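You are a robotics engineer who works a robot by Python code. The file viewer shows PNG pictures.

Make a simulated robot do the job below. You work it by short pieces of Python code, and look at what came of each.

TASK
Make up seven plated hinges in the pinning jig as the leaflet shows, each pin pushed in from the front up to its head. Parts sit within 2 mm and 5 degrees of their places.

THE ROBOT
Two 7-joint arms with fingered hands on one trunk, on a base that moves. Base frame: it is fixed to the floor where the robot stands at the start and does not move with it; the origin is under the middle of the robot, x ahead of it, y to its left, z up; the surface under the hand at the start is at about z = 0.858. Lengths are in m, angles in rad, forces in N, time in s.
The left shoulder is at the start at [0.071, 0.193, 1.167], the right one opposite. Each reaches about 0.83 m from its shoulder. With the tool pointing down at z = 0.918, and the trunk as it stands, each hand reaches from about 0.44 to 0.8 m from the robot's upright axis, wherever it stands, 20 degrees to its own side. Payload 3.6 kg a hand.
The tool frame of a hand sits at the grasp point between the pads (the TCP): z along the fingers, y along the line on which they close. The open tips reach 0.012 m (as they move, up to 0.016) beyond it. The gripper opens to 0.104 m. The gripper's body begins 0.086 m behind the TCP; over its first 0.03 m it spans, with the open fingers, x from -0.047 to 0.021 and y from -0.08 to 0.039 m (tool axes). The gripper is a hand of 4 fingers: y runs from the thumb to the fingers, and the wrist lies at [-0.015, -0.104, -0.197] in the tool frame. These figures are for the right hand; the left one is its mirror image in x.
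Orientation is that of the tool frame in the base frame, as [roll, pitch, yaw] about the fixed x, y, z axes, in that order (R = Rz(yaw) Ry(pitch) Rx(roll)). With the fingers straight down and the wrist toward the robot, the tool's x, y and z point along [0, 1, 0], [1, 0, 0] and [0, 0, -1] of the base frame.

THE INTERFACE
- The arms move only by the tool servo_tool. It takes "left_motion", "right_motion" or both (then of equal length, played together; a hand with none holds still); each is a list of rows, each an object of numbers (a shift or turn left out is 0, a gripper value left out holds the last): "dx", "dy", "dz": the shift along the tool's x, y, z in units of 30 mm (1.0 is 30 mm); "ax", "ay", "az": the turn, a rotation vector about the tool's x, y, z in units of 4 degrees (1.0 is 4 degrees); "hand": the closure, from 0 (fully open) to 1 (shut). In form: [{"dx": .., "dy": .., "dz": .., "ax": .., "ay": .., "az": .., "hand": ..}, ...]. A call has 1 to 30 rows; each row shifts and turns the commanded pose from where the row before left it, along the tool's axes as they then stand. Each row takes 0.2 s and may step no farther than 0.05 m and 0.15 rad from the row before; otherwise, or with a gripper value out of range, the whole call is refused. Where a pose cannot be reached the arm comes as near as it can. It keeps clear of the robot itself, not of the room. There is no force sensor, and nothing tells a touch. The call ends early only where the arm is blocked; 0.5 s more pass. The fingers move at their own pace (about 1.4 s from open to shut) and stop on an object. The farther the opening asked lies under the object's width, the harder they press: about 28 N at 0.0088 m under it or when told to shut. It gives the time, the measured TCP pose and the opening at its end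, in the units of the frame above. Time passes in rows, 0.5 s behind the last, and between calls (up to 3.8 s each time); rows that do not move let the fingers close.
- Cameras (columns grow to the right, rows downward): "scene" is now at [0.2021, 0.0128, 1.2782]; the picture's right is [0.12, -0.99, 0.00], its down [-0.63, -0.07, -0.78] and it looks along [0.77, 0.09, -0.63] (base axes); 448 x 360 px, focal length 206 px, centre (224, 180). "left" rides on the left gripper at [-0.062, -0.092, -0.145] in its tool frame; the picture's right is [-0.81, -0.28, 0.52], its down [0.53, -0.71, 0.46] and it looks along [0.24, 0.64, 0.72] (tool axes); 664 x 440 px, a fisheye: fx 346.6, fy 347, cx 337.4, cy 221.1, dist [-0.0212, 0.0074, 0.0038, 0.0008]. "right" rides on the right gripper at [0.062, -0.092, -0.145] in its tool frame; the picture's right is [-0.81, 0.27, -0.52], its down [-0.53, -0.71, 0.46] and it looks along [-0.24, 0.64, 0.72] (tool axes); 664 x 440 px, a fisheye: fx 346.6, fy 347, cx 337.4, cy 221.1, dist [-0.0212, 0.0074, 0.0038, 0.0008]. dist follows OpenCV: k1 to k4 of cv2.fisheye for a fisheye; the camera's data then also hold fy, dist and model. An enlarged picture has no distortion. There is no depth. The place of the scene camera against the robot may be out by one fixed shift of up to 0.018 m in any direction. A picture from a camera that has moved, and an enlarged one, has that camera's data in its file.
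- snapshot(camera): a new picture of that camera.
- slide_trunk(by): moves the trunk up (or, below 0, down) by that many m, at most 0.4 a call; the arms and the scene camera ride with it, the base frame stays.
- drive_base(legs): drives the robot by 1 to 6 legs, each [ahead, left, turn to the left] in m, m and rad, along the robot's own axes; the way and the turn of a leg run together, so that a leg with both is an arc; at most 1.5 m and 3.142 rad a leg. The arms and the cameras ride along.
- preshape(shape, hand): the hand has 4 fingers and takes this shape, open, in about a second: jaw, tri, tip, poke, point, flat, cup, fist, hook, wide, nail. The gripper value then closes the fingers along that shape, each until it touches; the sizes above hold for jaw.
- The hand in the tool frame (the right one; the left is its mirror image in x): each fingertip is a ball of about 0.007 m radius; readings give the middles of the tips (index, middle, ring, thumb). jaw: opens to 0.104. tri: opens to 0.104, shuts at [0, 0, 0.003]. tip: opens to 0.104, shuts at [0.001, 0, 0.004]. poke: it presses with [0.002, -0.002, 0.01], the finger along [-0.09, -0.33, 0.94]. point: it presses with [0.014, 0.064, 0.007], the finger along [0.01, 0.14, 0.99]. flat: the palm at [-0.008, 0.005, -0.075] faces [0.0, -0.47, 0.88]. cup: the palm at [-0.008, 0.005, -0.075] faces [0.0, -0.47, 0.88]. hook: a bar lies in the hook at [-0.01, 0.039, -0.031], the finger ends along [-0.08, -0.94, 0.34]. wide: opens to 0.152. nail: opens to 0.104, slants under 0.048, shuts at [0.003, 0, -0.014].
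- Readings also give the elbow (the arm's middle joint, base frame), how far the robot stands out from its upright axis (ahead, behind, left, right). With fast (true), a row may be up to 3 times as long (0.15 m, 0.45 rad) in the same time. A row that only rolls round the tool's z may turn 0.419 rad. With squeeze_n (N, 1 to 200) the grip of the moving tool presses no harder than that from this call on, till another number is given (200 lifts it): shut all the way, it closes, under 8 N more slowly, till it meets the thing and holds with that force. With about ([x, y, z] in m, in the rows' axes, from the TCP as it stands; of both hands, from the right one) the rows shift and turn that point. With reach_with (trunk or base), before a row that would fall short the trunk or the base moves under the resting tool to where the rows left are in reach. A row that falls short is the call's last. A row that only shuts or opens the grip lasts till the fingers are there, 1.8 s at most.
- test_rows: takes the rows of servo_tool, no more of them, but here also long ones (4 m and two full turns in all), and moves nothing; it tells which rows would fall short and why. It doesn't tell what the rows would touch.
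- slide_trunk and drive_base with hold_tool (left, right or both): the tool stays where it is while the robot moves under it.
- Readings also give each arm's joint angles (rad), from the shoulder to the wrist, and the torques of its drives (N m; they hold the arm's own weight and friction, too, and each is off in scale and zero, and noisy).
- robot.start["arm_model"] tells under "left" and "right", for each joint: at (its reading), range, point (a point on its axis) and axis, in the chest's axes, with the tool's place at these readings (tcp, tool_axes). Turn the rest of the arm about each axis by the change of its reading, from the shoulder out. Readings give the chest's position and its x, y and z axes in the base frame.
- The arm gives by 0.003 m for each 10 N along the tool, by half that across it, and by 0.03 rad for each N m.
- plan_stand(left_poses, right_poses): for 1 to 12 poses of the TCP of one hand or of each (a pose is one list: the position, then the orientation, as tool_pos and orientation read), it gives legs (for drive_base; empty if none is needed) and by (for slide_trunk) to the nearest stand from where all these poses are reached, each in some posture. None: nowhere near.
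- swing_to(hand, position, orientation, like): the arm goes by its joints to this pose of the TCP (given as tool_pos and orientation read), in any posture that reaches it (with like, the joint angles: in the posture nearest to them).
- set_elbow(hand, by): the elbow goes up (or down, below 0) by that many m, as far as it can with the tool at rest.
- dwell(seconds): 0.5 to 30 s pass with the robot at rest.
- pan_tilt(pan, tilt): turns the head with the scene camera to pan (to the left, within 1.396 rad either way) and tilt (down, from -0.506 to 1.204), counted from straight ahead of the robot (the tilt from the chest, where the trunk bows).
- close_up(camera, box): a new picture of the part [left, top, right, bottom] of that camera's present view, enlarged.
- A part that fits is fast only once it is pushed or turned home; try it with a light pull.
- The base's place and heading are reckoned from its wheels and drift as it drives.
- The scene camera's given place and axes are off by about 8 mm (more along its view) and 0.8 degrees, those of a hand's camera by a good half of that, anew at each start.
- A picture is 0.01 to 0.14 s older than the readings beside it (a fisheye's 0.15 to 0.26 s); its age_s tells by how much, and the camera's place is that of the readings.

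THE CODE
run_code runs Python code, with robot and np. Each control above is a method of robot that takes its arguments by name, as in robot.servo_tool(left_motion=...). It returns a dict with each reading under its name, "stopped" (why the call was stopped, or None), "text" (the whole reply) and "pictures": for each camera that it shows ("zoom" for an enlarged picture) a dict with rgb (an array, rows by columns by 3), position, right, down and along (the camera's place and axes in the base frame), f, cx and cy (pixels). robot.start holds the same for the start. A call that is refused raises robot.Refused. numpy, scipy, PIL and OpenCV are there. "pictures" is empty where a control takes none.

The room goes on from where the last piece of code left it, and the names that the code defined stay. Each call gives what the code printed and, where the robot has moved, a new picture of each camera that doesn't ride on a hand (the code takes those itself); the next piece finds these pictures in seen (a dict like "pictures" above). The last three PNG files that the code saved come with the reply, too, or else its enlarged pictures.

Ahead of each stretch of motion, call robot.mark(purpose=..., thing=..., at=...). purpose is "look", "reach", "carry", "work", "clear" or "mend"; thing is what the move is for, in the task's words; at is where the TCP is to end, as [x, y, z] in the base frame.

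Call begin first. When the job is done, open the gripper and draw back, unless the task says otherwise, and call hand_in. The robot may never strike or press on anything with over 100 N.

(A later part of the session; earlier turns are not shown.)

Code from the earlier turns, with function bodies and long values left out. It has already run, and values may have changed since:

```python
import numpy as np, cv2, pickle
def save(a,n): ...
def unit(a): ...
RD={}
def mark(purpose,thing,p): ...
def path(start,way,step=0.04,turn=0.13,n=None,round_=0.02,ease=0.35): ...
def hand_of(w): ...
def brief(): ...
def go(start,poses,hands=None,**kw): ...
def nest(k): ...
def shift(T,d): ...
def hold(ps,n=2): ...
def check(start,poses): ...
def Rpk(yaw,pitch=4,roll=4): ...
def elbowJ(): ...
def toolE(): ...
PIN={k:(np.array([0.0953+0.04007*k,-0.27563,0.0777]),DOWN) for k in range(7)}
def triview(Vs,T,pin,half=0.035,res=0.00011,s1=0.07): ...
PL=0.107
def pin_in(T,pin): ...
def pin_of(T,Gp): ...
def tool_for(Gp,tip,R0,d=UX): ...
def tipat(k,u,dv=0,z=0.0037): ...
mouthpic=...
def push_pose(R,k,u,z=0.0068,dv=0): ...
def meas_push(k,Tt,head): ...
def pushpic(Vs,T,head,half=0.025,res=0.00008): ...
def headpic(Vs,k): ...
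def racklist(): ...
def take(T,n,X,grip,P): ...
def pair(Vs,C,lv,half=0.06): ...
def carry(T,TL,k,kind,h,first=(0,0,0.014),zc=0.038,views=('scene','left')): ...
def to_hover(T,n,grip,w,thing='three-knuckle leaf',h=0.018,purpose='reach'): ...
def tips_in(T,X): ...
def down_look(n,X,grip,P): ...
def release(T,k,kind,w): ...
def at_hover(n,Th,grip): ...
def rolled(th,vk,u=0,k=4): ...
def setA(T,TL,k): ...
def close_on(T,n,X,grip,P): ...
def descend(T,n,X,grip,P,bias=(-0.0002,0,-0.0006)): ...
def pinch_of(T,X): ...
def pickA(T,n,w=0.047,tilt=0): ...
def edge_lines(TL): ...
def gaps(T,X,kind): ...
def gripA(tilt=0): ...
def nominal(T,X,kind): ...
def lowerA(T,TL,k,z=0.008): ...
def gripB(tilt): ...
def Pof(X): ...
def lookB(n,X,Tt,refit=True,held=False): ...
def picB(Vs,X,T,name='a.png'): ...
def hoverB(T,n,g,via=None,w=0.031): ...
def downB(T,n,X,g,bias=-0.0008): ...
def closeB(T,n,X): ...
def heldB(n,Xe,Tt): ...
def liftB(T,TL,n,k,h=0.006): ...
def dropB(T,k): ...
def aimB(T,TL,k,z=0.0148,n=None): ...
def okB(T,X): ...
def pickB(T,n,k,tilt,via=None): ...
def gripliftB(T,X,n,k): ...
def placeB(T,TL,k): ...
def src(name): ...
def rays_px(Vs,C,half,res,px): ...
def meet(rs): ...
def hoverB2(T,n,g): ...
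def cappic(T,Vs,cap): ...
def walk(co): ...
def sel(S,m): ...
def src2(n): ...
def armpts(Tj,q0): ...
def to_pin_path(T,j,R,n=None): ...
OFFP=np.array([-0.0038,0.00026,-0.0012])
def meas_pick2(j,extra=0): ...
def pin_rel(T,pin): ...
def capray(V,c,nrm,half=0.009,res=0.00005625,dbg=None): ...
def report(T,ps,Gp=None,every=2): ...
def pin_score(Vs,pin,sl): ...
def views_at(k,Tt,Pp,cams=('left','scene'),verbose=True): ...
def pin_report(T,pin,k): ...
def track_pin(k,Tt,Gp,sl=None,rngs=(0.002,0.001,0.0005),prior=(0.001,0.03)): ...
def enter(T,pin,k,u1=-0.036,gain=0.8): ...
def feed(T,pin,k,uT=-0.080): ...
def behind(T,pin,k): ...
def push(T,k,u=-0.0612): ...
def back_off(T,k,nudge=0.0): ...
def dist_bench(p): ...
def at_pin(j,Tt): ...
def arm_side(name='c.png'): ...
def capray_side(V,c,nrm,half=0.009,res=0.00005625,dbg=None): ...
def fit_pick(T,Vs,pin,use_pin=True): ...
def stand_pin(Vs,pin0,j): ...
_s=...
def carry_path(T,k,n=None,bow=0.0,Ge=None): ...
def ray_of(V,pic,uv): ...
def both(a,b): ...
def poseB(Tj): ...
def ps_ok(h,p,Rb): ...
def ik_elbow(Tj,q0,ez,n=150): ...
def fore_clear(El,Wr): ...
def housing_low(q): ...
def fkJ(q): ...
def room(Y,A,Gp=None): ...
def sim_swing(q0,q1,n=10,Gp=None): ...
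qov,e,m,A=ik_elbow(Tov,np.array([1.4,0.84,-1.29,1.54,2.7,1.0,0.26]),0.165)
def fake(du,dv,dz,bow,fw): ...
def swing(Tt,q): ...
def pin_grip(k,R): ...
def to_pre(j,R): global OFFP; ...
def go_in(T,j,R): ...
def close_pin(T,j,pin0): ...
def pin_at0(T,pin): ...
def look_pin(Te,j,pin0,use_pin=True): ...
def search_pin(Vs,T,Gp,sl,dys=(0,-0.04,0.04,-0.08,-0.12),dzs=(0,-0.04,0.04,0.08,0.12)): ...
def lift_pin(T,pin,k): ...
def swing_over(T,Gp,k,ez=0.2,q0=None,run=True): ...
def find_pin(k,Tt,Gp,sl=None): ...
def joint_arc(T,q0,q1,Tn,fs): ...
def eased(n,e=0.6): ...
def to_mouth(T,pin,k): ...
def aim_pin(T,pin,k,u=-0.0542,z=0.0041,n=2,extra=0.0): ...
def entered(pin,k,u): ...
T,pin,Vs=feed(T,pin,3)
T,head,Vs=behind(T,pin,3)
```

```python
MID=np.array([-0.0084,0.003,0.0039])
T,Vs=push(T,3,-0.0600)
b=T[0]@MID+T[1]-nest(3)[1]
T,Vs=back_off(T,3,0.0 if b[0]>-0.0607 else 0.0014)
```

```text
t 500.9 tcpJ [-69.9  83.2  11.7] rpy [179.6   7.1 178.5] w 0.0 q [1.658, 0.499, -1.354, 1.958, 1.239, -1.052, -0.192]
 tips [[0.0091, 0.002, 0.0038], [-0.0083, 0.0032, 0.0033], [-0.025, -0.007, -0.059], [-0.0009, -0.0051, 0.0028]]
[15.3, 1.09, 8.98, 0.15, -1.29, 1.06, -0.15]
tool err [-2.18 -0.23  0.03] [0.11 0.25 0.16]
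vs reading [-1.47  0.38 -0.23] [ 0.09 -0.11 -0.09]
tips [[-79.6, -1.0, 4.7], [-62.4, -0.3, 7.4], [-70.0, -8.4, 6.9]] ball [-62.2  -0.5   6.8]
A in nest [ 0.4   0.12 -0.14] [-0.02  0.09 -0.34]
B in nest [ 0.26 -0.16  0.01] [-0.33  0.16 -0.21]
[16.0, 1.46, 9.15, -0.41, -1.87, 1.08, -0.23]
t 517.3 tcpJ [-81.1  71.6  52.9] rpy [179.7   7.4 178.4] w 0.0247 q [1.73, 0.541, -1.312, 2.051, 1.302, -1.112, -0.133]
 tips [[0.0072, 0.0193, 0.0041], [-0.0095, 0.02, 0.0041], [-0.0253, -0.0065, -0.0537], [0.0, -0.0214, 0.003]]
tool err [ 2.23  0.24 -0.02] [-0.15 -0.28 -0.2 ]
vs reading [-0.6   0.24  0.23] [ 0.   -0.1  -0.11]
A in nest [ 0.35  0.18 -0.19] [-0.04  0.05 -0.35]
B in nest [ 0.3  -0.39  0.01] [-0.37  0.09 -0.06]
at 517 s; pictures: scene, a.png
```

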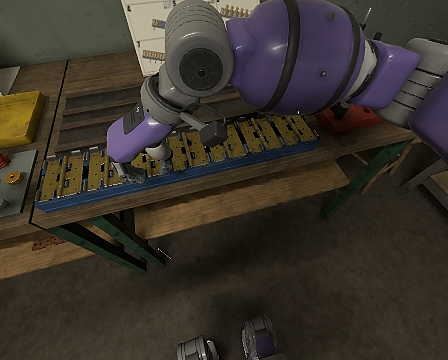

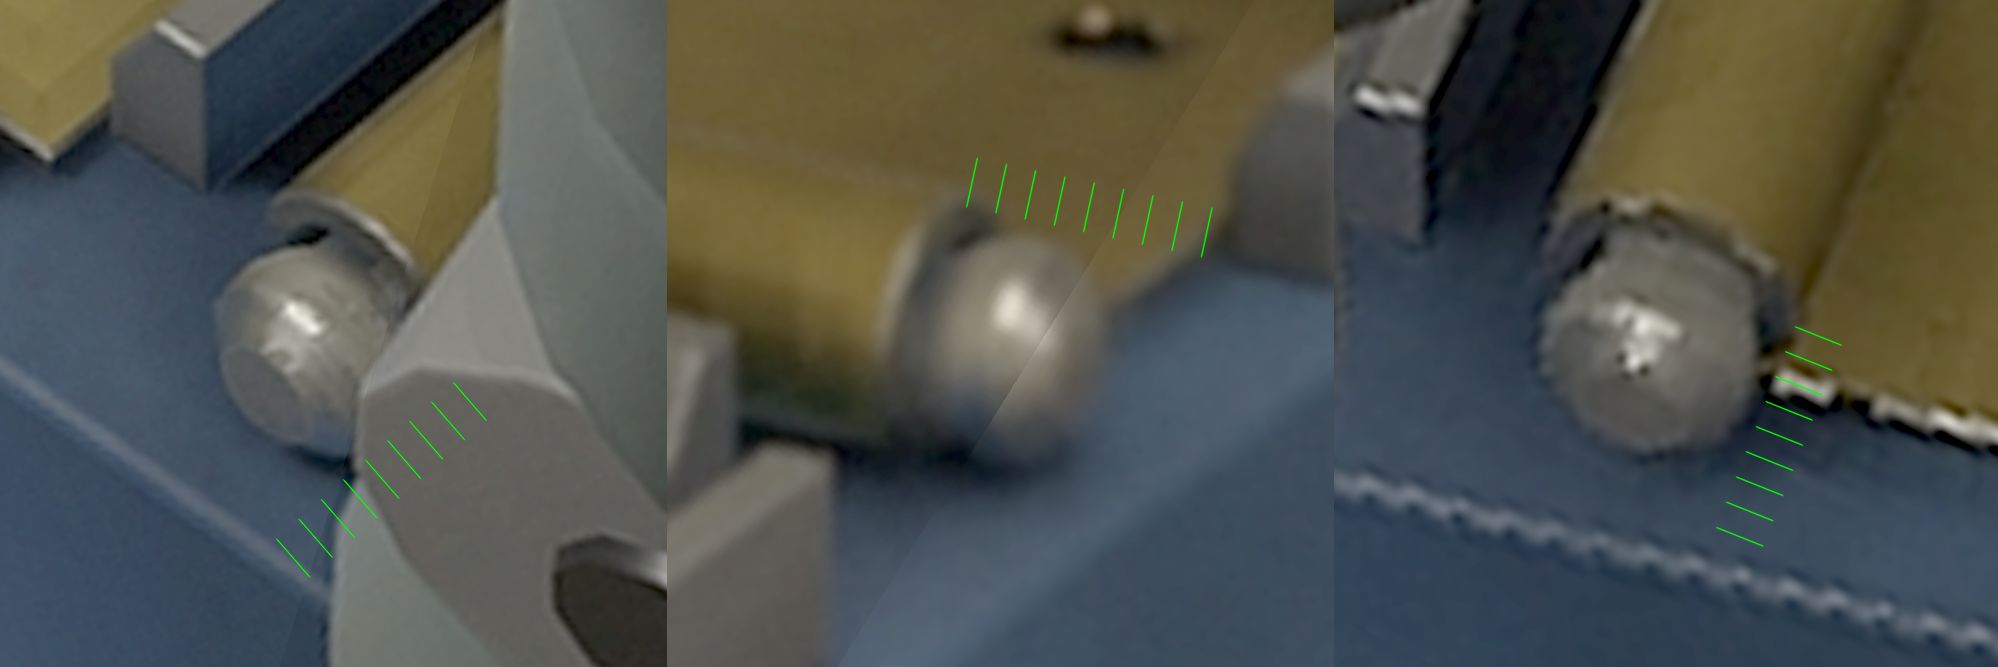

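```python
ZP=0.0038
def pin_grip(k,R): return R,np.r_[PIN[k][0][:2],0.0610]-R@[0,-0.0006,ZP]
def to_over(j,R,k,ez=0.175):
    Tg=pin_grip(j,R); Tov=(R,Tg[1]-R[:,2]*0.05+[0,0,0.03]); q,e,m,A=ik_elbow(Tov,qov,ez); print('q',q.round(2),round(e,4),round(m,2))
    mark('reach','pin for hinge %d'%k,Tg[1])
    try: swing(Tov,q)
    except robot.Refused as ex:
        print('refused',ex); return False
    return True
def to_pre(j,R):
    T=shift(toolE(),OFFP); Tg=pin_grip(j,R); Tpre=(R,Tg[1]-R[:,2]*0.02)
    ps=hold(path(T,[shift(Tpre,-R[:,2]*0.008+[0,0,0.003]),Tpre],n=4,round_=0.008,ease=0.7),4); assert check(T,ps)
    go(T,ps,[hand_of(0.017)]+[None]*7,squeeze_n=200); brief()
    T,pin,Vs=look_pin(Tpre,j,PIN[j]); print('elbow',elbowJ()); save(triview(Vs,T,pin,0.035,0.00011),'a.png'); arm_side(); return T,pin,Vs
R=Rpk(18,3.5,6)
Tg=pin_grip(4,R); q,e,m,A=ik_elbow((R,Tg[1]-R[:,2]*0.05+[0,0,0.03]),qov,0.175); sim_swing(RD['right_joint angles'],q,5)
if to_over(4,R,4): T,pin,Vs=to_pre(4,R)
```

```text
0.0 [-81.  71.  55.] wrist [-95. -34. 252.] elbow [-158. -313.  201.] hand 39(7) pins 415 fore (120, 0.3, 3)
0.2 [-78. 112.  89.] wrist [-65. -67. 224.] elbow [-173. -334.  191.] hand 71(7) pins 365 fore (127, 0.3, 3)
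0.4 [-14. 111. 142.] wrist [ -42. -106.  193.] elbow [-191. -355.  184.] hand 117(6) pins 316 fore (109, 0.115, 0)
0.6 [ 93.  40. 172.] wrist [ -25. -150.  161.] elbow [-209. -374.  178.] hand 108(0) pins 271 fore (88, 0.115, 0)
0.8 [ 185. -105.  153.] wrist [ -17. -200.  131.] elbow [-229. -392.  175.] hand 77(0) pins 119 fore (70, 0.115, 0)
1.0 [ 205. -293.   94.] wrist [ -16. -253.  102.] elbow [-250. -409.  175.] hand 44(5) pins 43 fore (47, 0, 0)
q [ 1.47  0.93 -1.33  1.62  2.77  1.01  0.23] 0.0 0.09
swing took 3.1
t 520.4 tcpJ [ 204.3 -293.    94.4] rpy [-121.1  -83.1  -41.1] w 0.0254 q [1.391, 0.92, -1.215, 1.627, 2.765, 0.99, 0.175]
 tips [[0.0072, 0.0193, 0.0041], [-0.0095, 0.02, 0.0041], [-0.0253, -0.0065, -0.0537], [0.0, -0.0214, 0.003]]
elbow [-0.2554 -0.4115  0.163 ]
t 522.1 tcpJ [ 233.  -282.7   64. ] rpy [-121.1  -83.1  -41.1] w 0.0155 q [1.405, 0.799, -1.248, 1.431, 2.695, 0.927, 0.239]
 tips [[0.0087, 0.0165, 0.0041], [-0.0092, 0.0155, 0.0041], [-0.0253, -0.0065, -0.0537], [0.0002, -0.0161, 0.0023]]
caps [True, True, True] [  8.2 -25.1 -15.7] pin pts 0 shift [-2.5   2.09  0.64] res 0.1
pts [3, 9, 14] top [ 255.92 -274.96   77.7 ]
pts [3, 9, 14] top [ 256.01 -274.98   77.7 ]
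caps [True, True, True] [  8.2 -25.1 -15.7] pin pts 8 shift [ 0.04 -0.03 -0.02] res 0.2
pts [3, 9, 14] top [ 255.99 -274.98   77.7 ]
err [-2.47  2.06  0.63] [-0.09  0.02  0.04]
pin in tool at x=0 [ 0.    1.75 26.01] [-0.993  0.108  0.055] head x 16.4
elbow [-0.2311 -0.3794  0.1471]
forearm room (17, 0, 0)
at 522 s; pictures: scene, b.png, a.png, c.png
```

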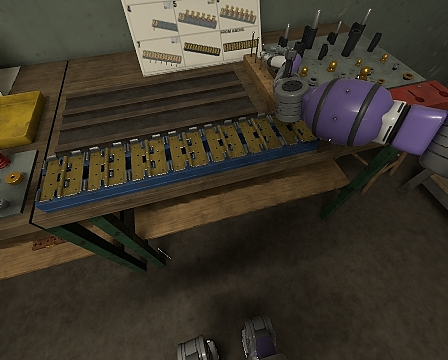

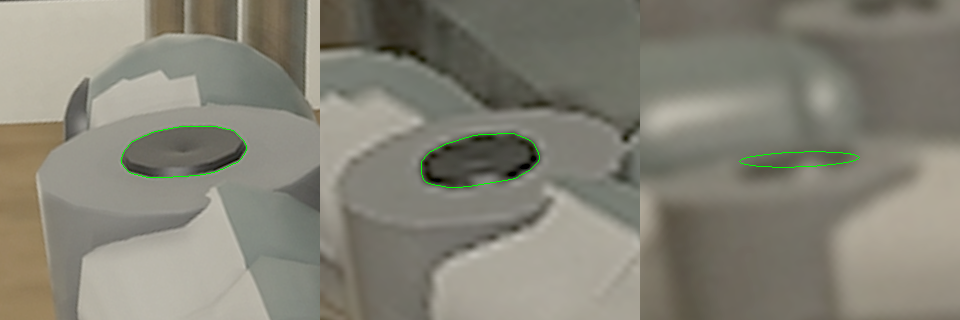

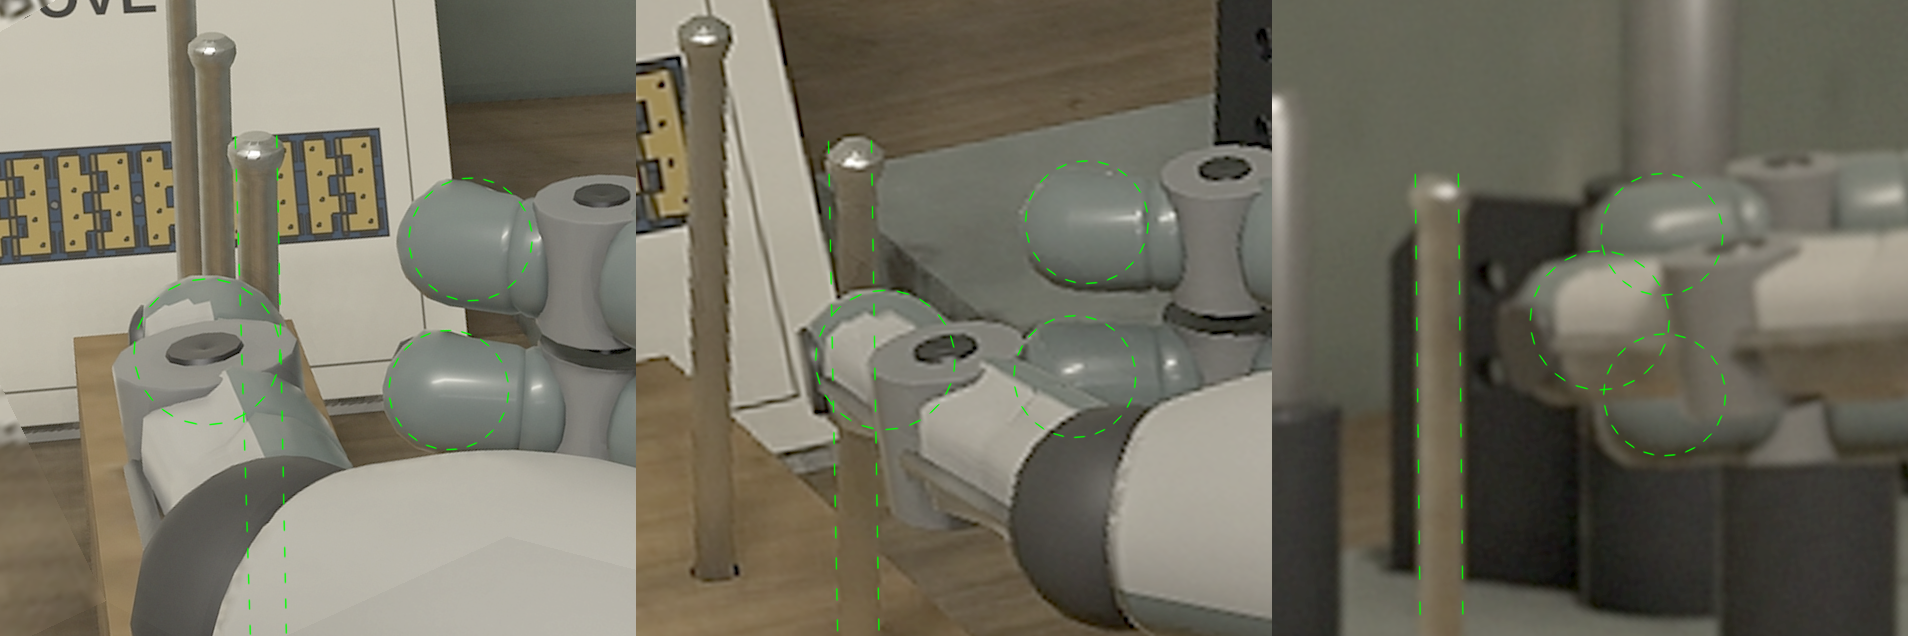

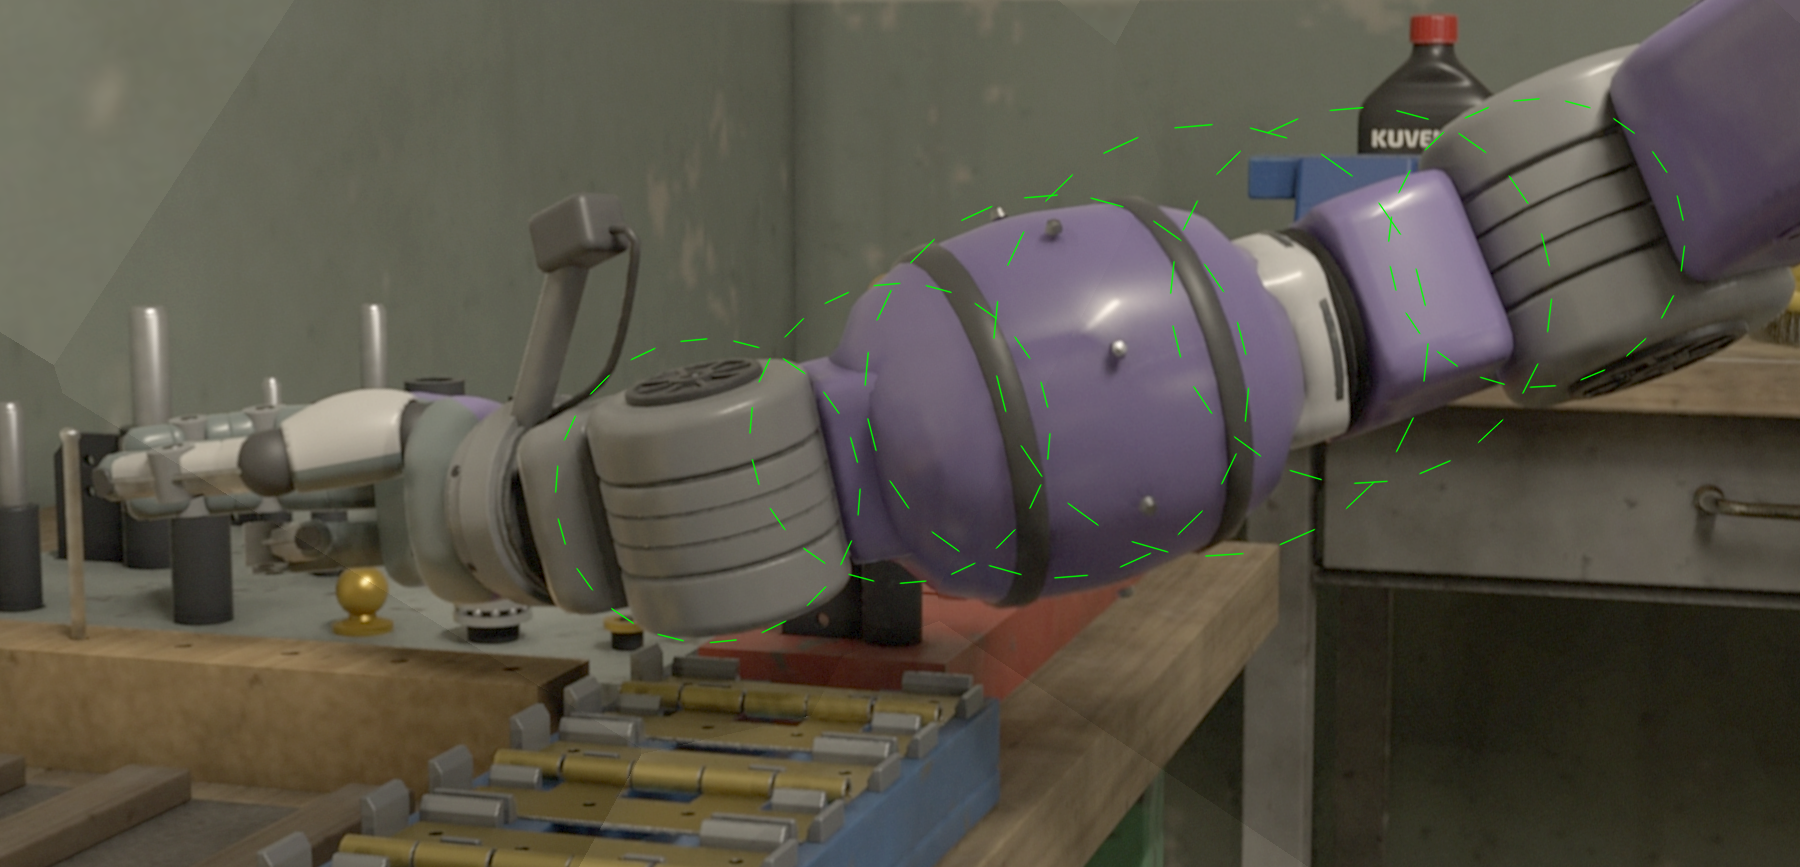

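```python
_s=_s.replace("    return T,dbg","    global CAPNOW; CAPNOW=cap\n    return T,dbg"); exec(_s)
T,dbg=fit_pick(T,Vs,pin)
def depth(T,pin): p0=pin_at0(T,pin); d=p0[2]-CAPNOW[2]; print('pin beyond the thumb cap %.2f (aim 20.3), side %.2f'%(d*1000,p0[1]*1000)); return d
def go_in(T,pin,j,R):
    p0=pin_at0(T,pin); Tg=(R,T[1]+T[0]@(p0-[0,-0.0006,CAPNOW[2]+0.0203])); Tg[1][2]=0.0615
    go(T,hold(path(T,[(Tg[0],Tg[1]-Tg[0][:,2]*0.012),Tg],n=3,round_=0.006,ease=0.8),4)); brief()
    T,pin,Vs=look_pin(Tg,j,pin); print('elbow',elbowJ()); depth(T,pin); return T,pin,Vs
T,pin,Vs=go_in(T,pin,4,R)
```

```text
caps [True, True, True] [  8.2 -25.1 -15.7] pin pts 8 shift [-0.12  0.04  0.06] res 0.2
t 523.6 tcpJ [ 253.5 -278.8   62.2] rpy [-121.1  -83.1  -41.1] w 0.0156 q [1.429, 0.733, -1.239, 1.319, 2.686, 0.878, 0.237]
 tips [[0.0087, 0.0165, 0.0041], [-0.0092, 0.0155, 0.0041], [-0.0253, -0.0065, -0.0537], [0.0002, -0.0161, 0.0023]]
caps [True, True, True] [  8.2 -26.  -15.7] pin pts 0 shift [-0.14 -1.21 -0.76] res 0.3
pts [3, 9, 14] top [ 256.4  -275.69   77.7 ]
pts [3, 9, 14] top [ 256.57 -275.93   77.7 ]
caps [True, True, True] [  8.2 -26.  -15.7] pin pts 8 shift [ 0.06 -0.01 -0.03] res 0.3
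pts [3, 9, 14] top [ 256.58 -275.93   77.7 ]
err [-0.08 -1.22 -0.79] [-0.09  0.02  0.04]
pin in tool at x=0 [ 0.   -0.86  5.23] [-0.994  0.096  0.052] head x 17.1
elbow [-0.2188 -0.3634  0.1459]
pin beyond the thumb cap 20.90 (aim 20.3), side -0.86
at 524 s; pictures: scene, b.png, a.png
```

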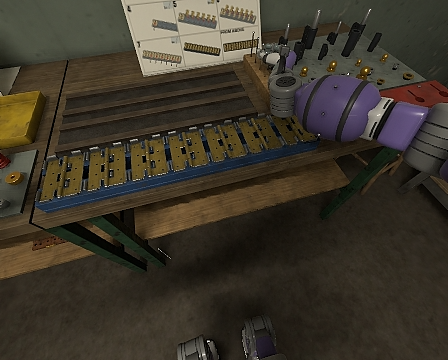

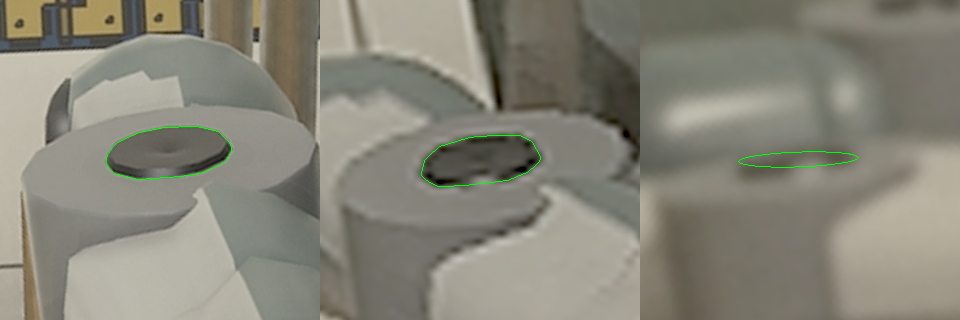

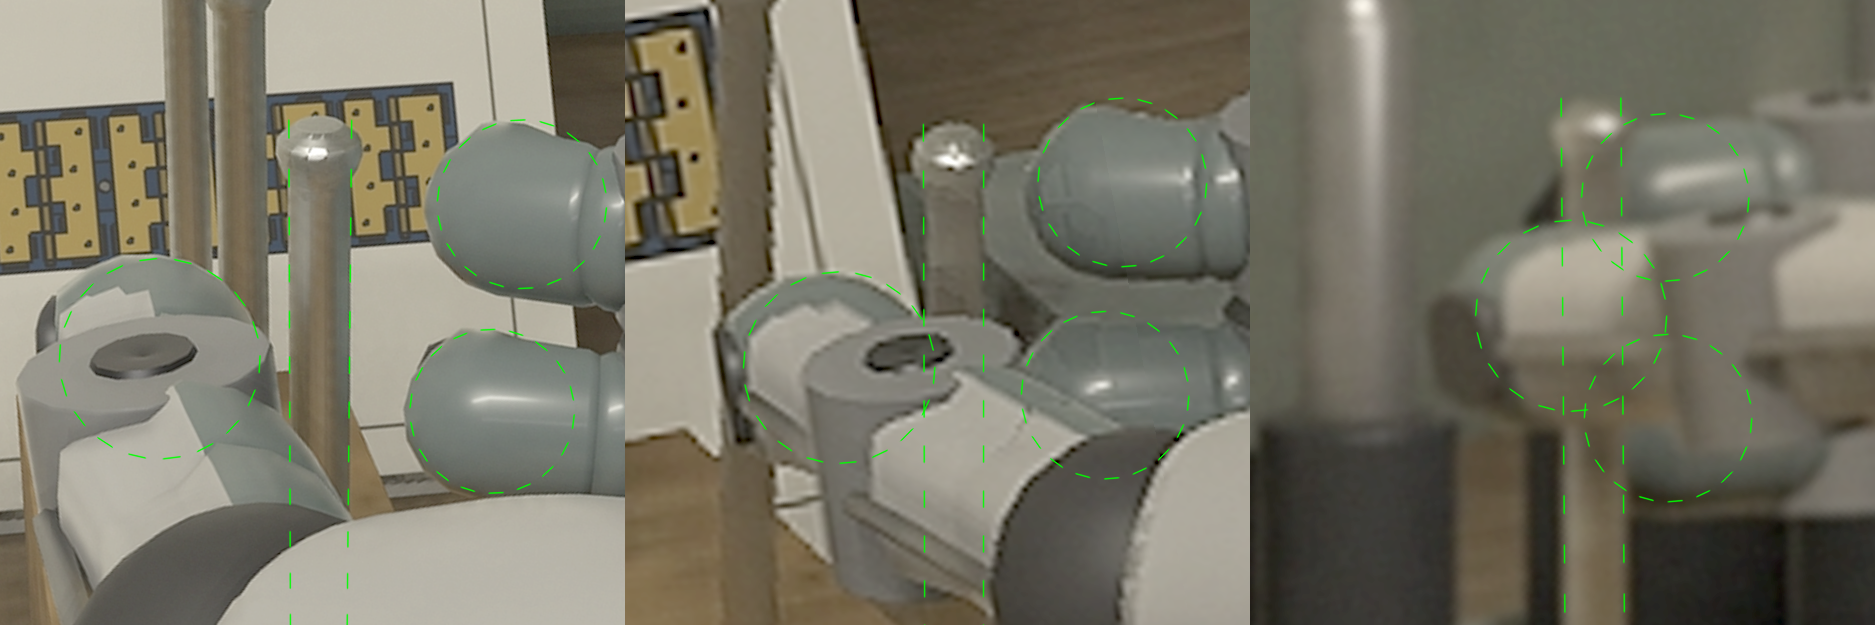

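```python
def close_pin(T,j,pin):
    go(T,[T]*3,[1.0,None,None],squeeze_n=7.5); brief()
    T1,pin,Vs=look_pin(T,j,pin,use_pin=False); d=depth(T1,pin); return (T1[0],(T[1]+T1[1])/2),pin,Vs,d
T,pin,Vs,d=close_pin(T,4,pin)
```

```text
t 525.1 tcpJ [ 253.4 -279.    62.4] rpy [-121.1  -83.1  -41.1] w 0.0001 q [1.429, 0.733, -1.241, 1.319, 2.686, 0.878, 0.237]
 tips [[0.0089, 0.0062, 0.004], [-0.0089, 0.0081, 0.0057], [-0.0244, -0.0068, -0.0604], [0.0004, -0.0079, 0.0028]]
caps [True, True, True] [  8.2 -16.7 -14.9] pin pts 0 shift [-0.87 -0.13  0.5 ] res 0.8
pts [3, 9, 14] top [ 258.97 -276.13   77.7 ]
pts [3, 9, 14] top [ 258.79 -275.82   77.7 ]
err [-0.87 -0.13  0.5 ] [0. 0. 0.]
pin in tool at x=0 [ 0.   -0.24  7.83] [-0.996  0.09   0.029] head x 16.9
pin beyond the thumb cap 22.69 (aim 20.3), side -0.24
at 525 s; pictures: scene, b.png, a.png
```

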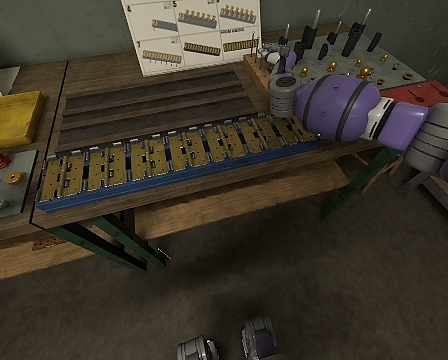

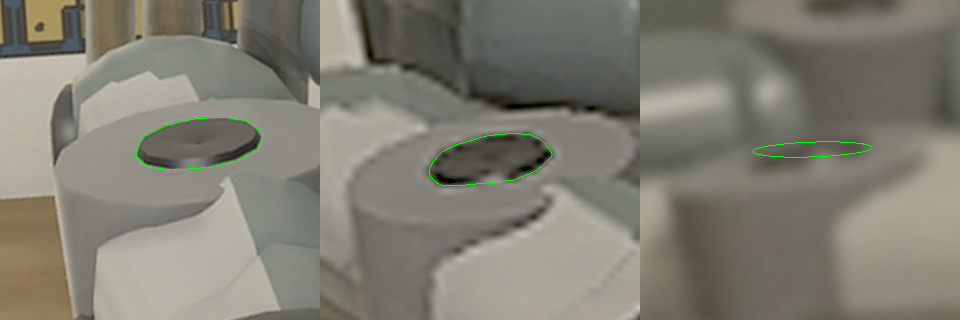

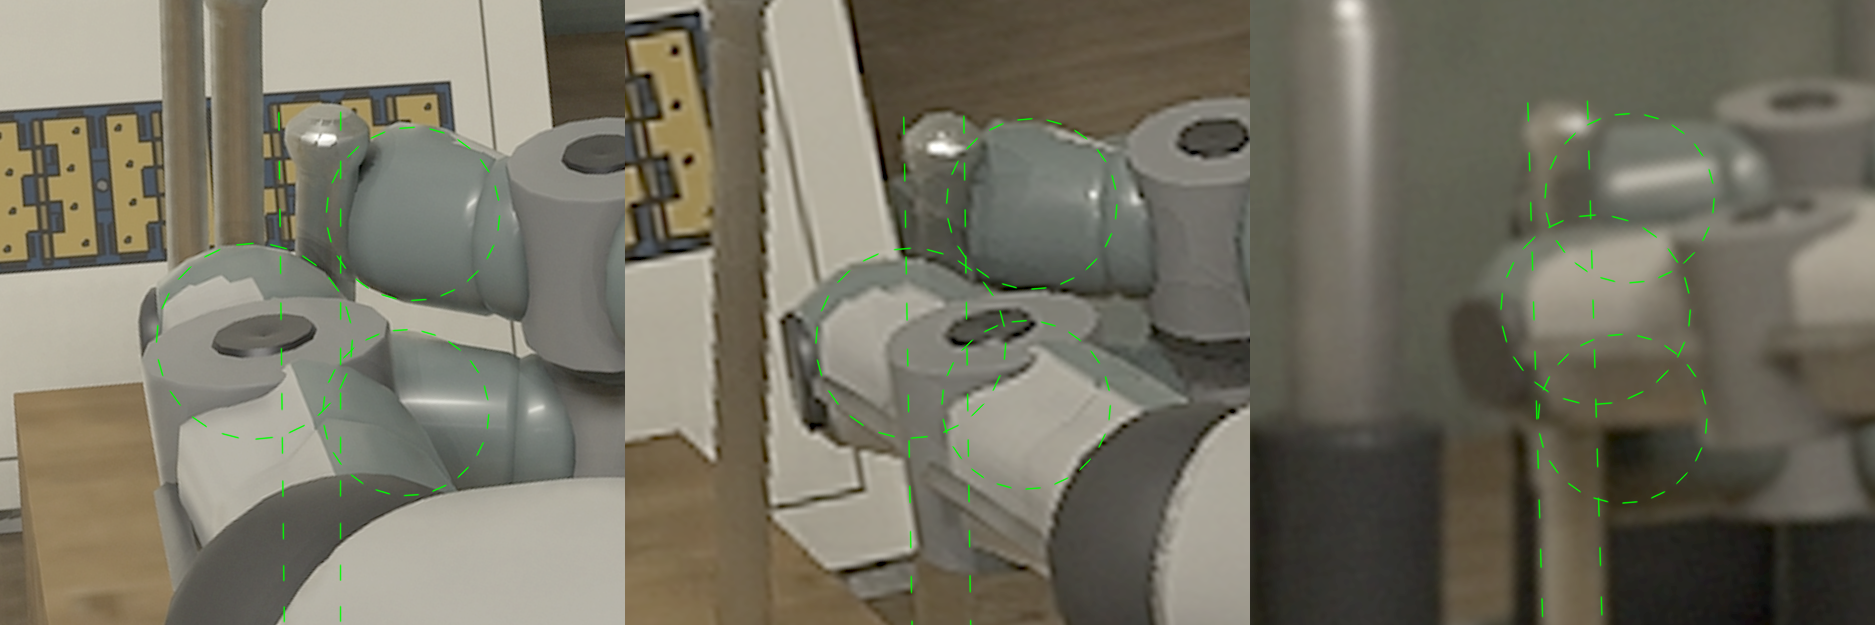

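```python
mark('mend','pin for hinge 4 slid to the ends of the tips: grip anew',T[1]+R[:,2]*0.004)
go(T,[T]*4,[hand_of(0.012)]+[None]*3,squeeze_n=200); brief()
T,pin,Vs=look_pin(T,4,pin); d=depth(T,pin)
```

```text
t 526.9 tcpJ [ 253.5 -278.9   62.2] rpy [-121.1  -83.1  -41.1] w 0.0128 q [1.429, 0.733, -1.241, 1.319, 2.686, 0.878, 0.237]
 tips [[0.0092, 0.0131, 0.0035], [-0.0096, 0.0128, 0.0039], [-0.0249, -0.007, -0.0549], [0.0008, -0.014, 0.0034]]
caps [True, True, True] [  8.2 -25.4 -16.6] pin pts 0 shift [ 0.95  0.09 -0.64] res 0.2
pts [3, 9, 14] top [ 257.73 -276.22   77.7 ]
pts [3, 9, 14] top [ 259.34 -278.62   77.7 ]
caps [True, True, True] [  8.2 -25.4 -16.6] pin pts 9 shift [-0.05  0.07  0.01] res 0.3
pts [3, 9, 14] top [ 259.37 -278.65   77.7 ]
err [ 0.9   0.15 -0.63] [0. 0. 0.]
pin in tool at x=0 [0.   1.85 6.21] [-0.998  0.058  0.032] head x 17.9
pin beyond the thumb cap 22.78 (aim 20.3), side 1.85
at 527 s; pictures: scene, b.png, a.png
```

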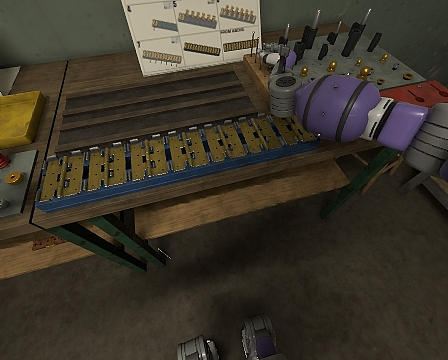

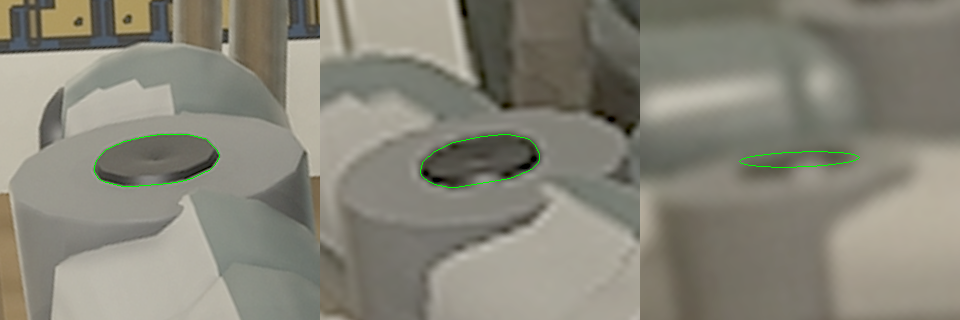

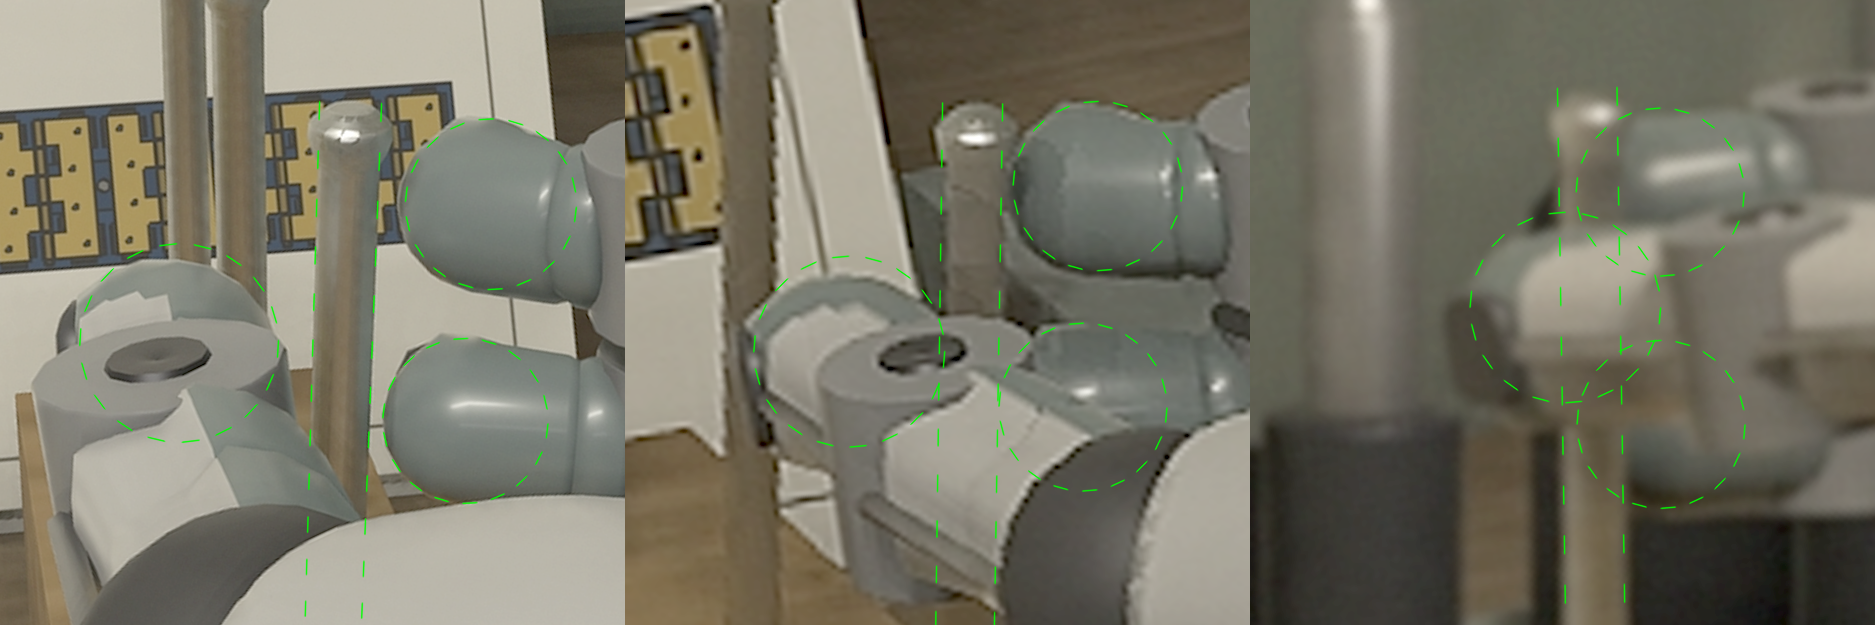

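```python
def nudge(T,pin,j,aim=0.0199,gain=1.0):
    p0=pin_at0(T,pin); Tg=shift(T,gain*(T[0]@(p0-[0,-0.0006,CAPNOW[2]+aim])))
    go(T,[Tg]*5); brief(); T,pin,Vs=look_pin(Tg,j,pin); return T,pin,Vs,depth(T,pin)
T,pin,Vs,d=nudge(T,pin,4)
```

```text
t 528.0 tcpJ [ 257.7 -280.6   61.3] rpy [-121.1  -83.1  -41.1] w 0.0128 q [1.433, 0.723, -1.237, 1.295, 2.683, 0.864, 0.241]
 tips [[0.0092, 0.0131, 0.0035], [-0.0096, 0.0128, 0.0039], [-0.0249, -0.007, -0.0549], [0.0008, -0.014, 0.0034]]
caps [True, True, True] [  8.2 -25.4 -16.6] pin pts 0 shift [ 0.66 -0.03 -0.06] res 0.5
pts [3, 9, 14] top [ 259.82 -278.85   77.7 ]
pts [3, 9, 14] top [ 259.77 -278.79   77.7 ]
caps [True, True, True] [  8.2 -25.4 -16.6] pin pts 9 shift [ 0.02  0.01 -0.01] res 0.5
pts [3, 9, 14] top [ 259.76 -278.77   77.7 ]
err [ 0.67 -0.03 -0.07] [0. 0. 0.]
pin in tool at x=0 [ 0.   -0.64  2.97] [-0.998  0.056  0.029] head x 18.0
pin beyond the thumb cap 19.57 (aim 20.3), side -0.64
at 528 s; pictures: scene, b.png, a.png
```

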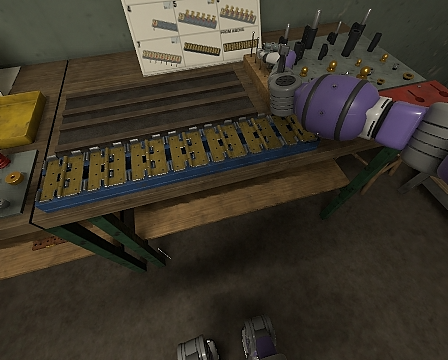

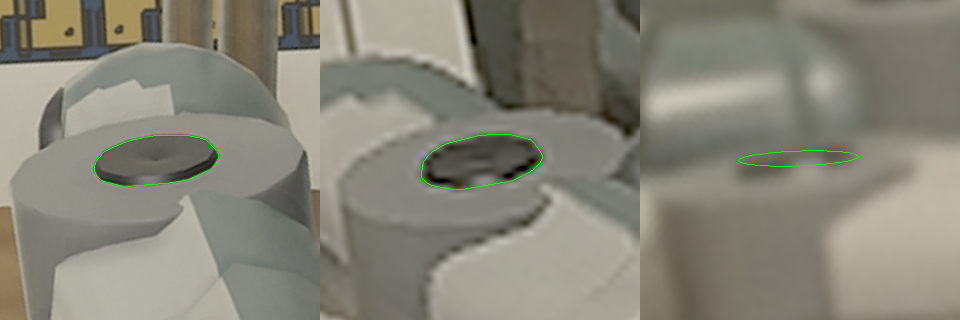

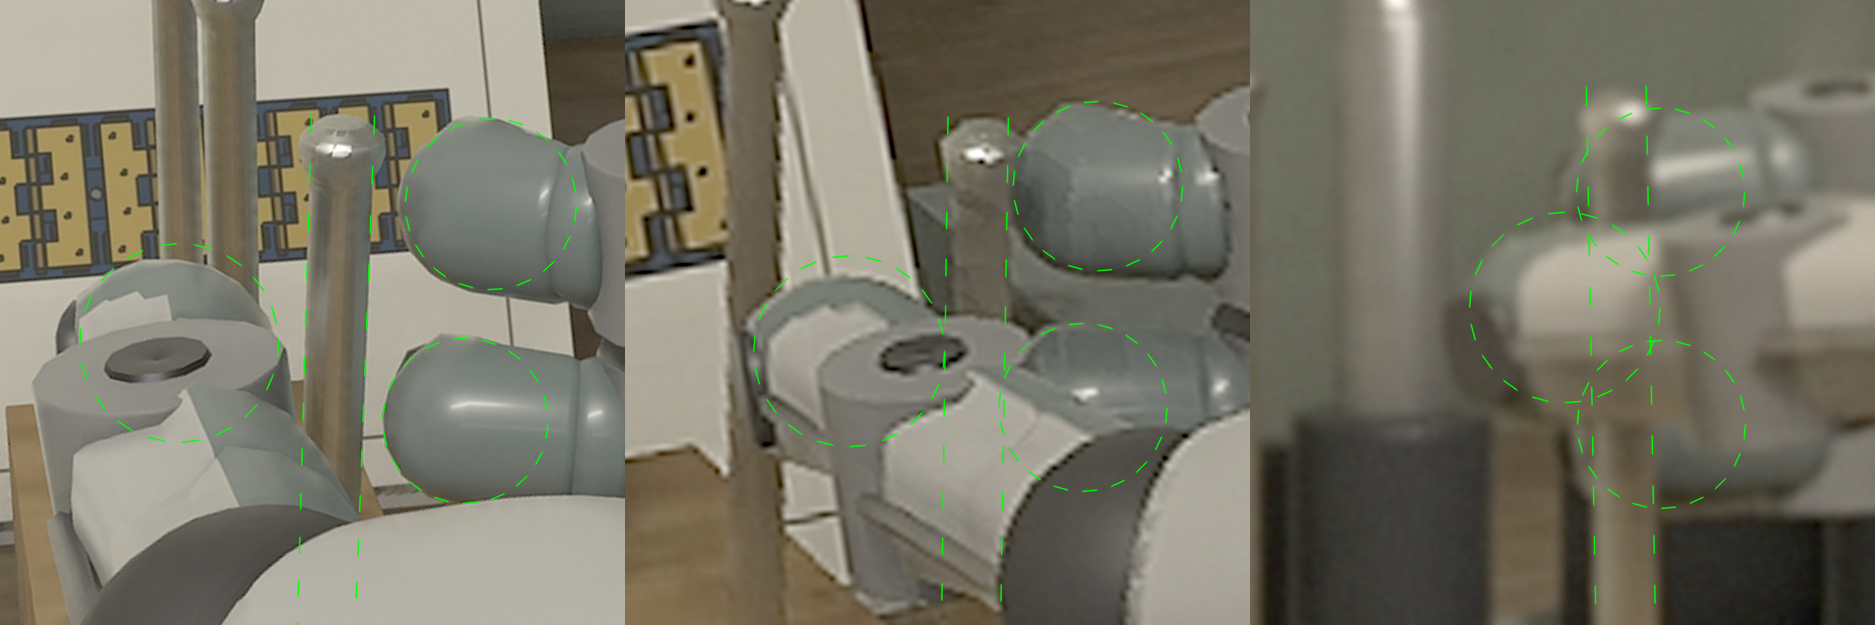

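```python
T,pin,Vs,d=close_pin(T,4,pin)
```

```text
t 529.5 tcpJ [ 257.7 -280.6   61.2] rpy [-121.1  -83.1  -41.1] w 0.0018 q [1.433, 0.723, -1.237, 1.295, 2.683, 0.864, 0.241]
 tips [[0.0093, 0.0052, 0.0037], [-0.0091, 0.0068, 0.004], [-0.0249, -0.0064, -0.0606], [-0.0002, -0.0095, 0.0026]]
caps [True, True, True] [  8.2 -19.2 -15.8] pin pts 0 shift [-1.14  0.22  0.48] res 0.6
pts [3, 9, 14] top [ 258.01 -278.91   77.7 ]
pts [3, 9, 14] top [ 257.9  -278.87   77.7 ]
err [-1.14  0.22  0.48] [0. 0. 0.]
pin in tool at x=0 [ 0.   -0.44  2.56] [-0.997  0.061  0.049] head x 17.5
pin beyond the thumb cap 18.32 (aim 20.3), side -0.44
at 530 s; pictures: scene, b.png, a.png
```

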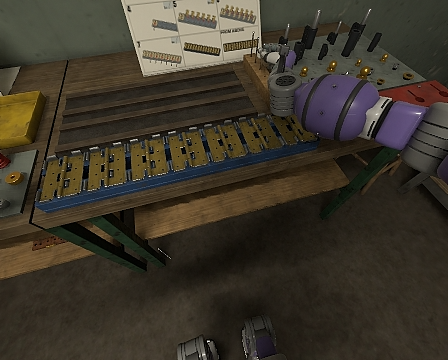

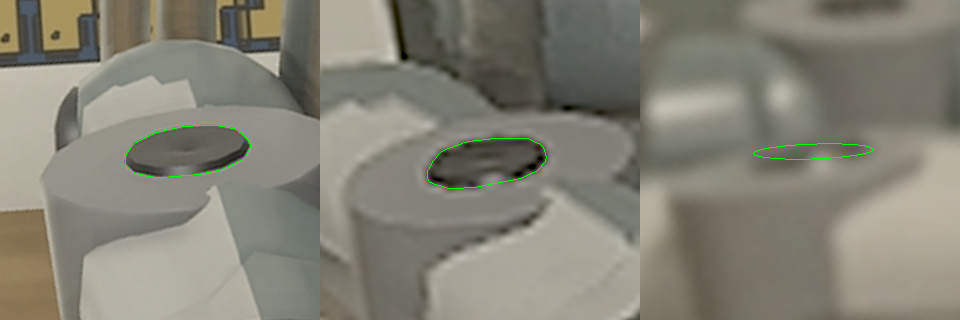

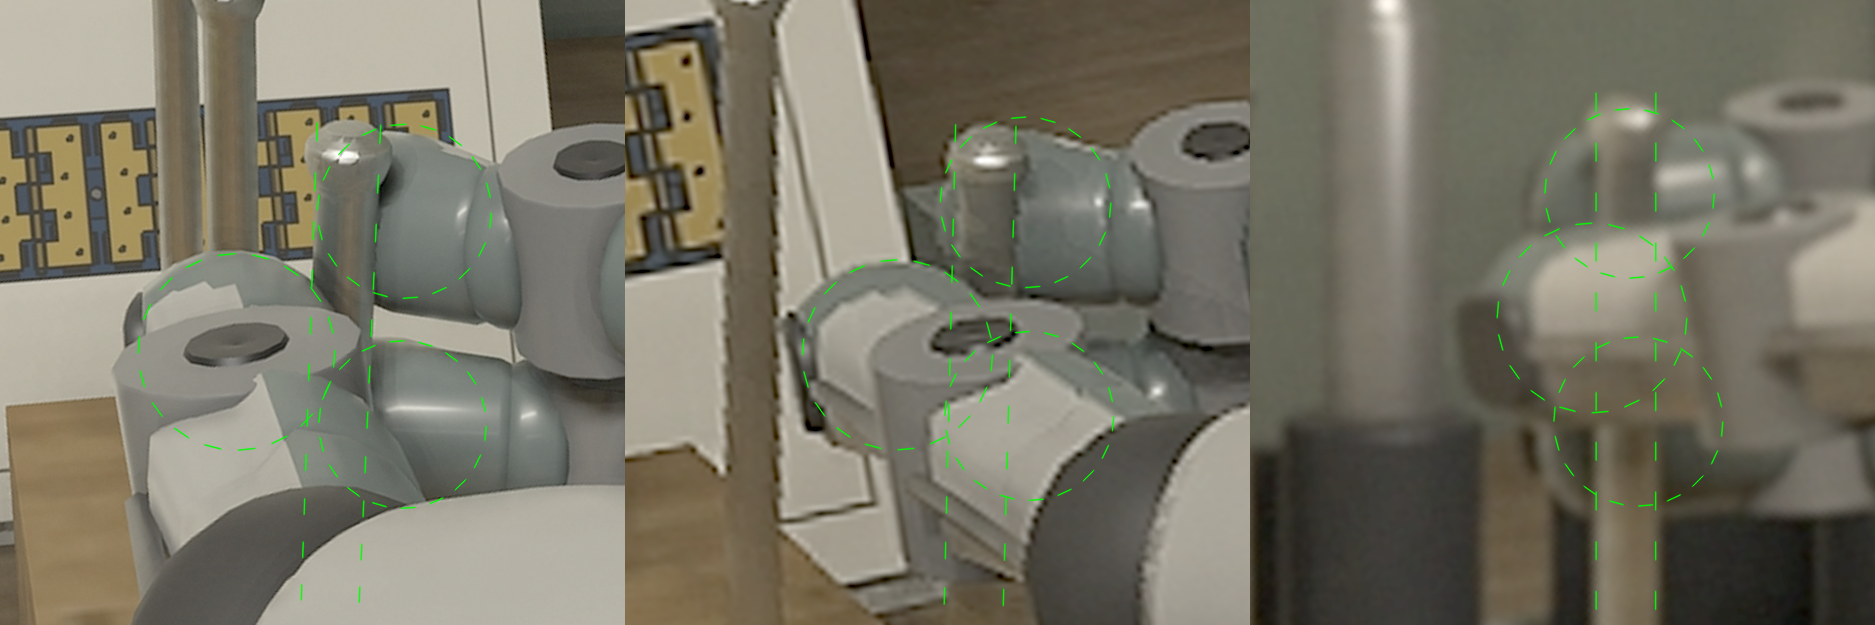

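```python
pin_rel(T,pin)
T,pin,Vs=lift_pin(T,pin,4); Gp=pin_in(T,pin)
```

```text
pin in tool at x=0 [ 0.   -0.73  2.04] [-0.997  0.061  0.049] head x 17.6
t 531.4 tcpJ [ 258.6 -281.6  113.4] rpy [-121.1  -83.1  -41.1] w 0.0015 q [1.518, 0.785, -1.241, 1.412, 2.826, 0.908, 0.119]
 tips [[0.0093, 0.0052, 0.0037], [-0.0087, 0.0055, 0.0044], [-0.0249, -0.0052, -0.0649], [-0.0002, -0.0095, 0.0026]]
score 40 of 42
pin [('scene', 18, 15, 4.74), ('left', 24, 24, 5.14)]
pin in tool at x=0 [ 0.   -0.04  1.73] [-0.997  0.026  0.076] head x 17.6
tip [ 257.2 -273.2   22.9]
at 531 s; pictures: scene, a.png, b.png
```

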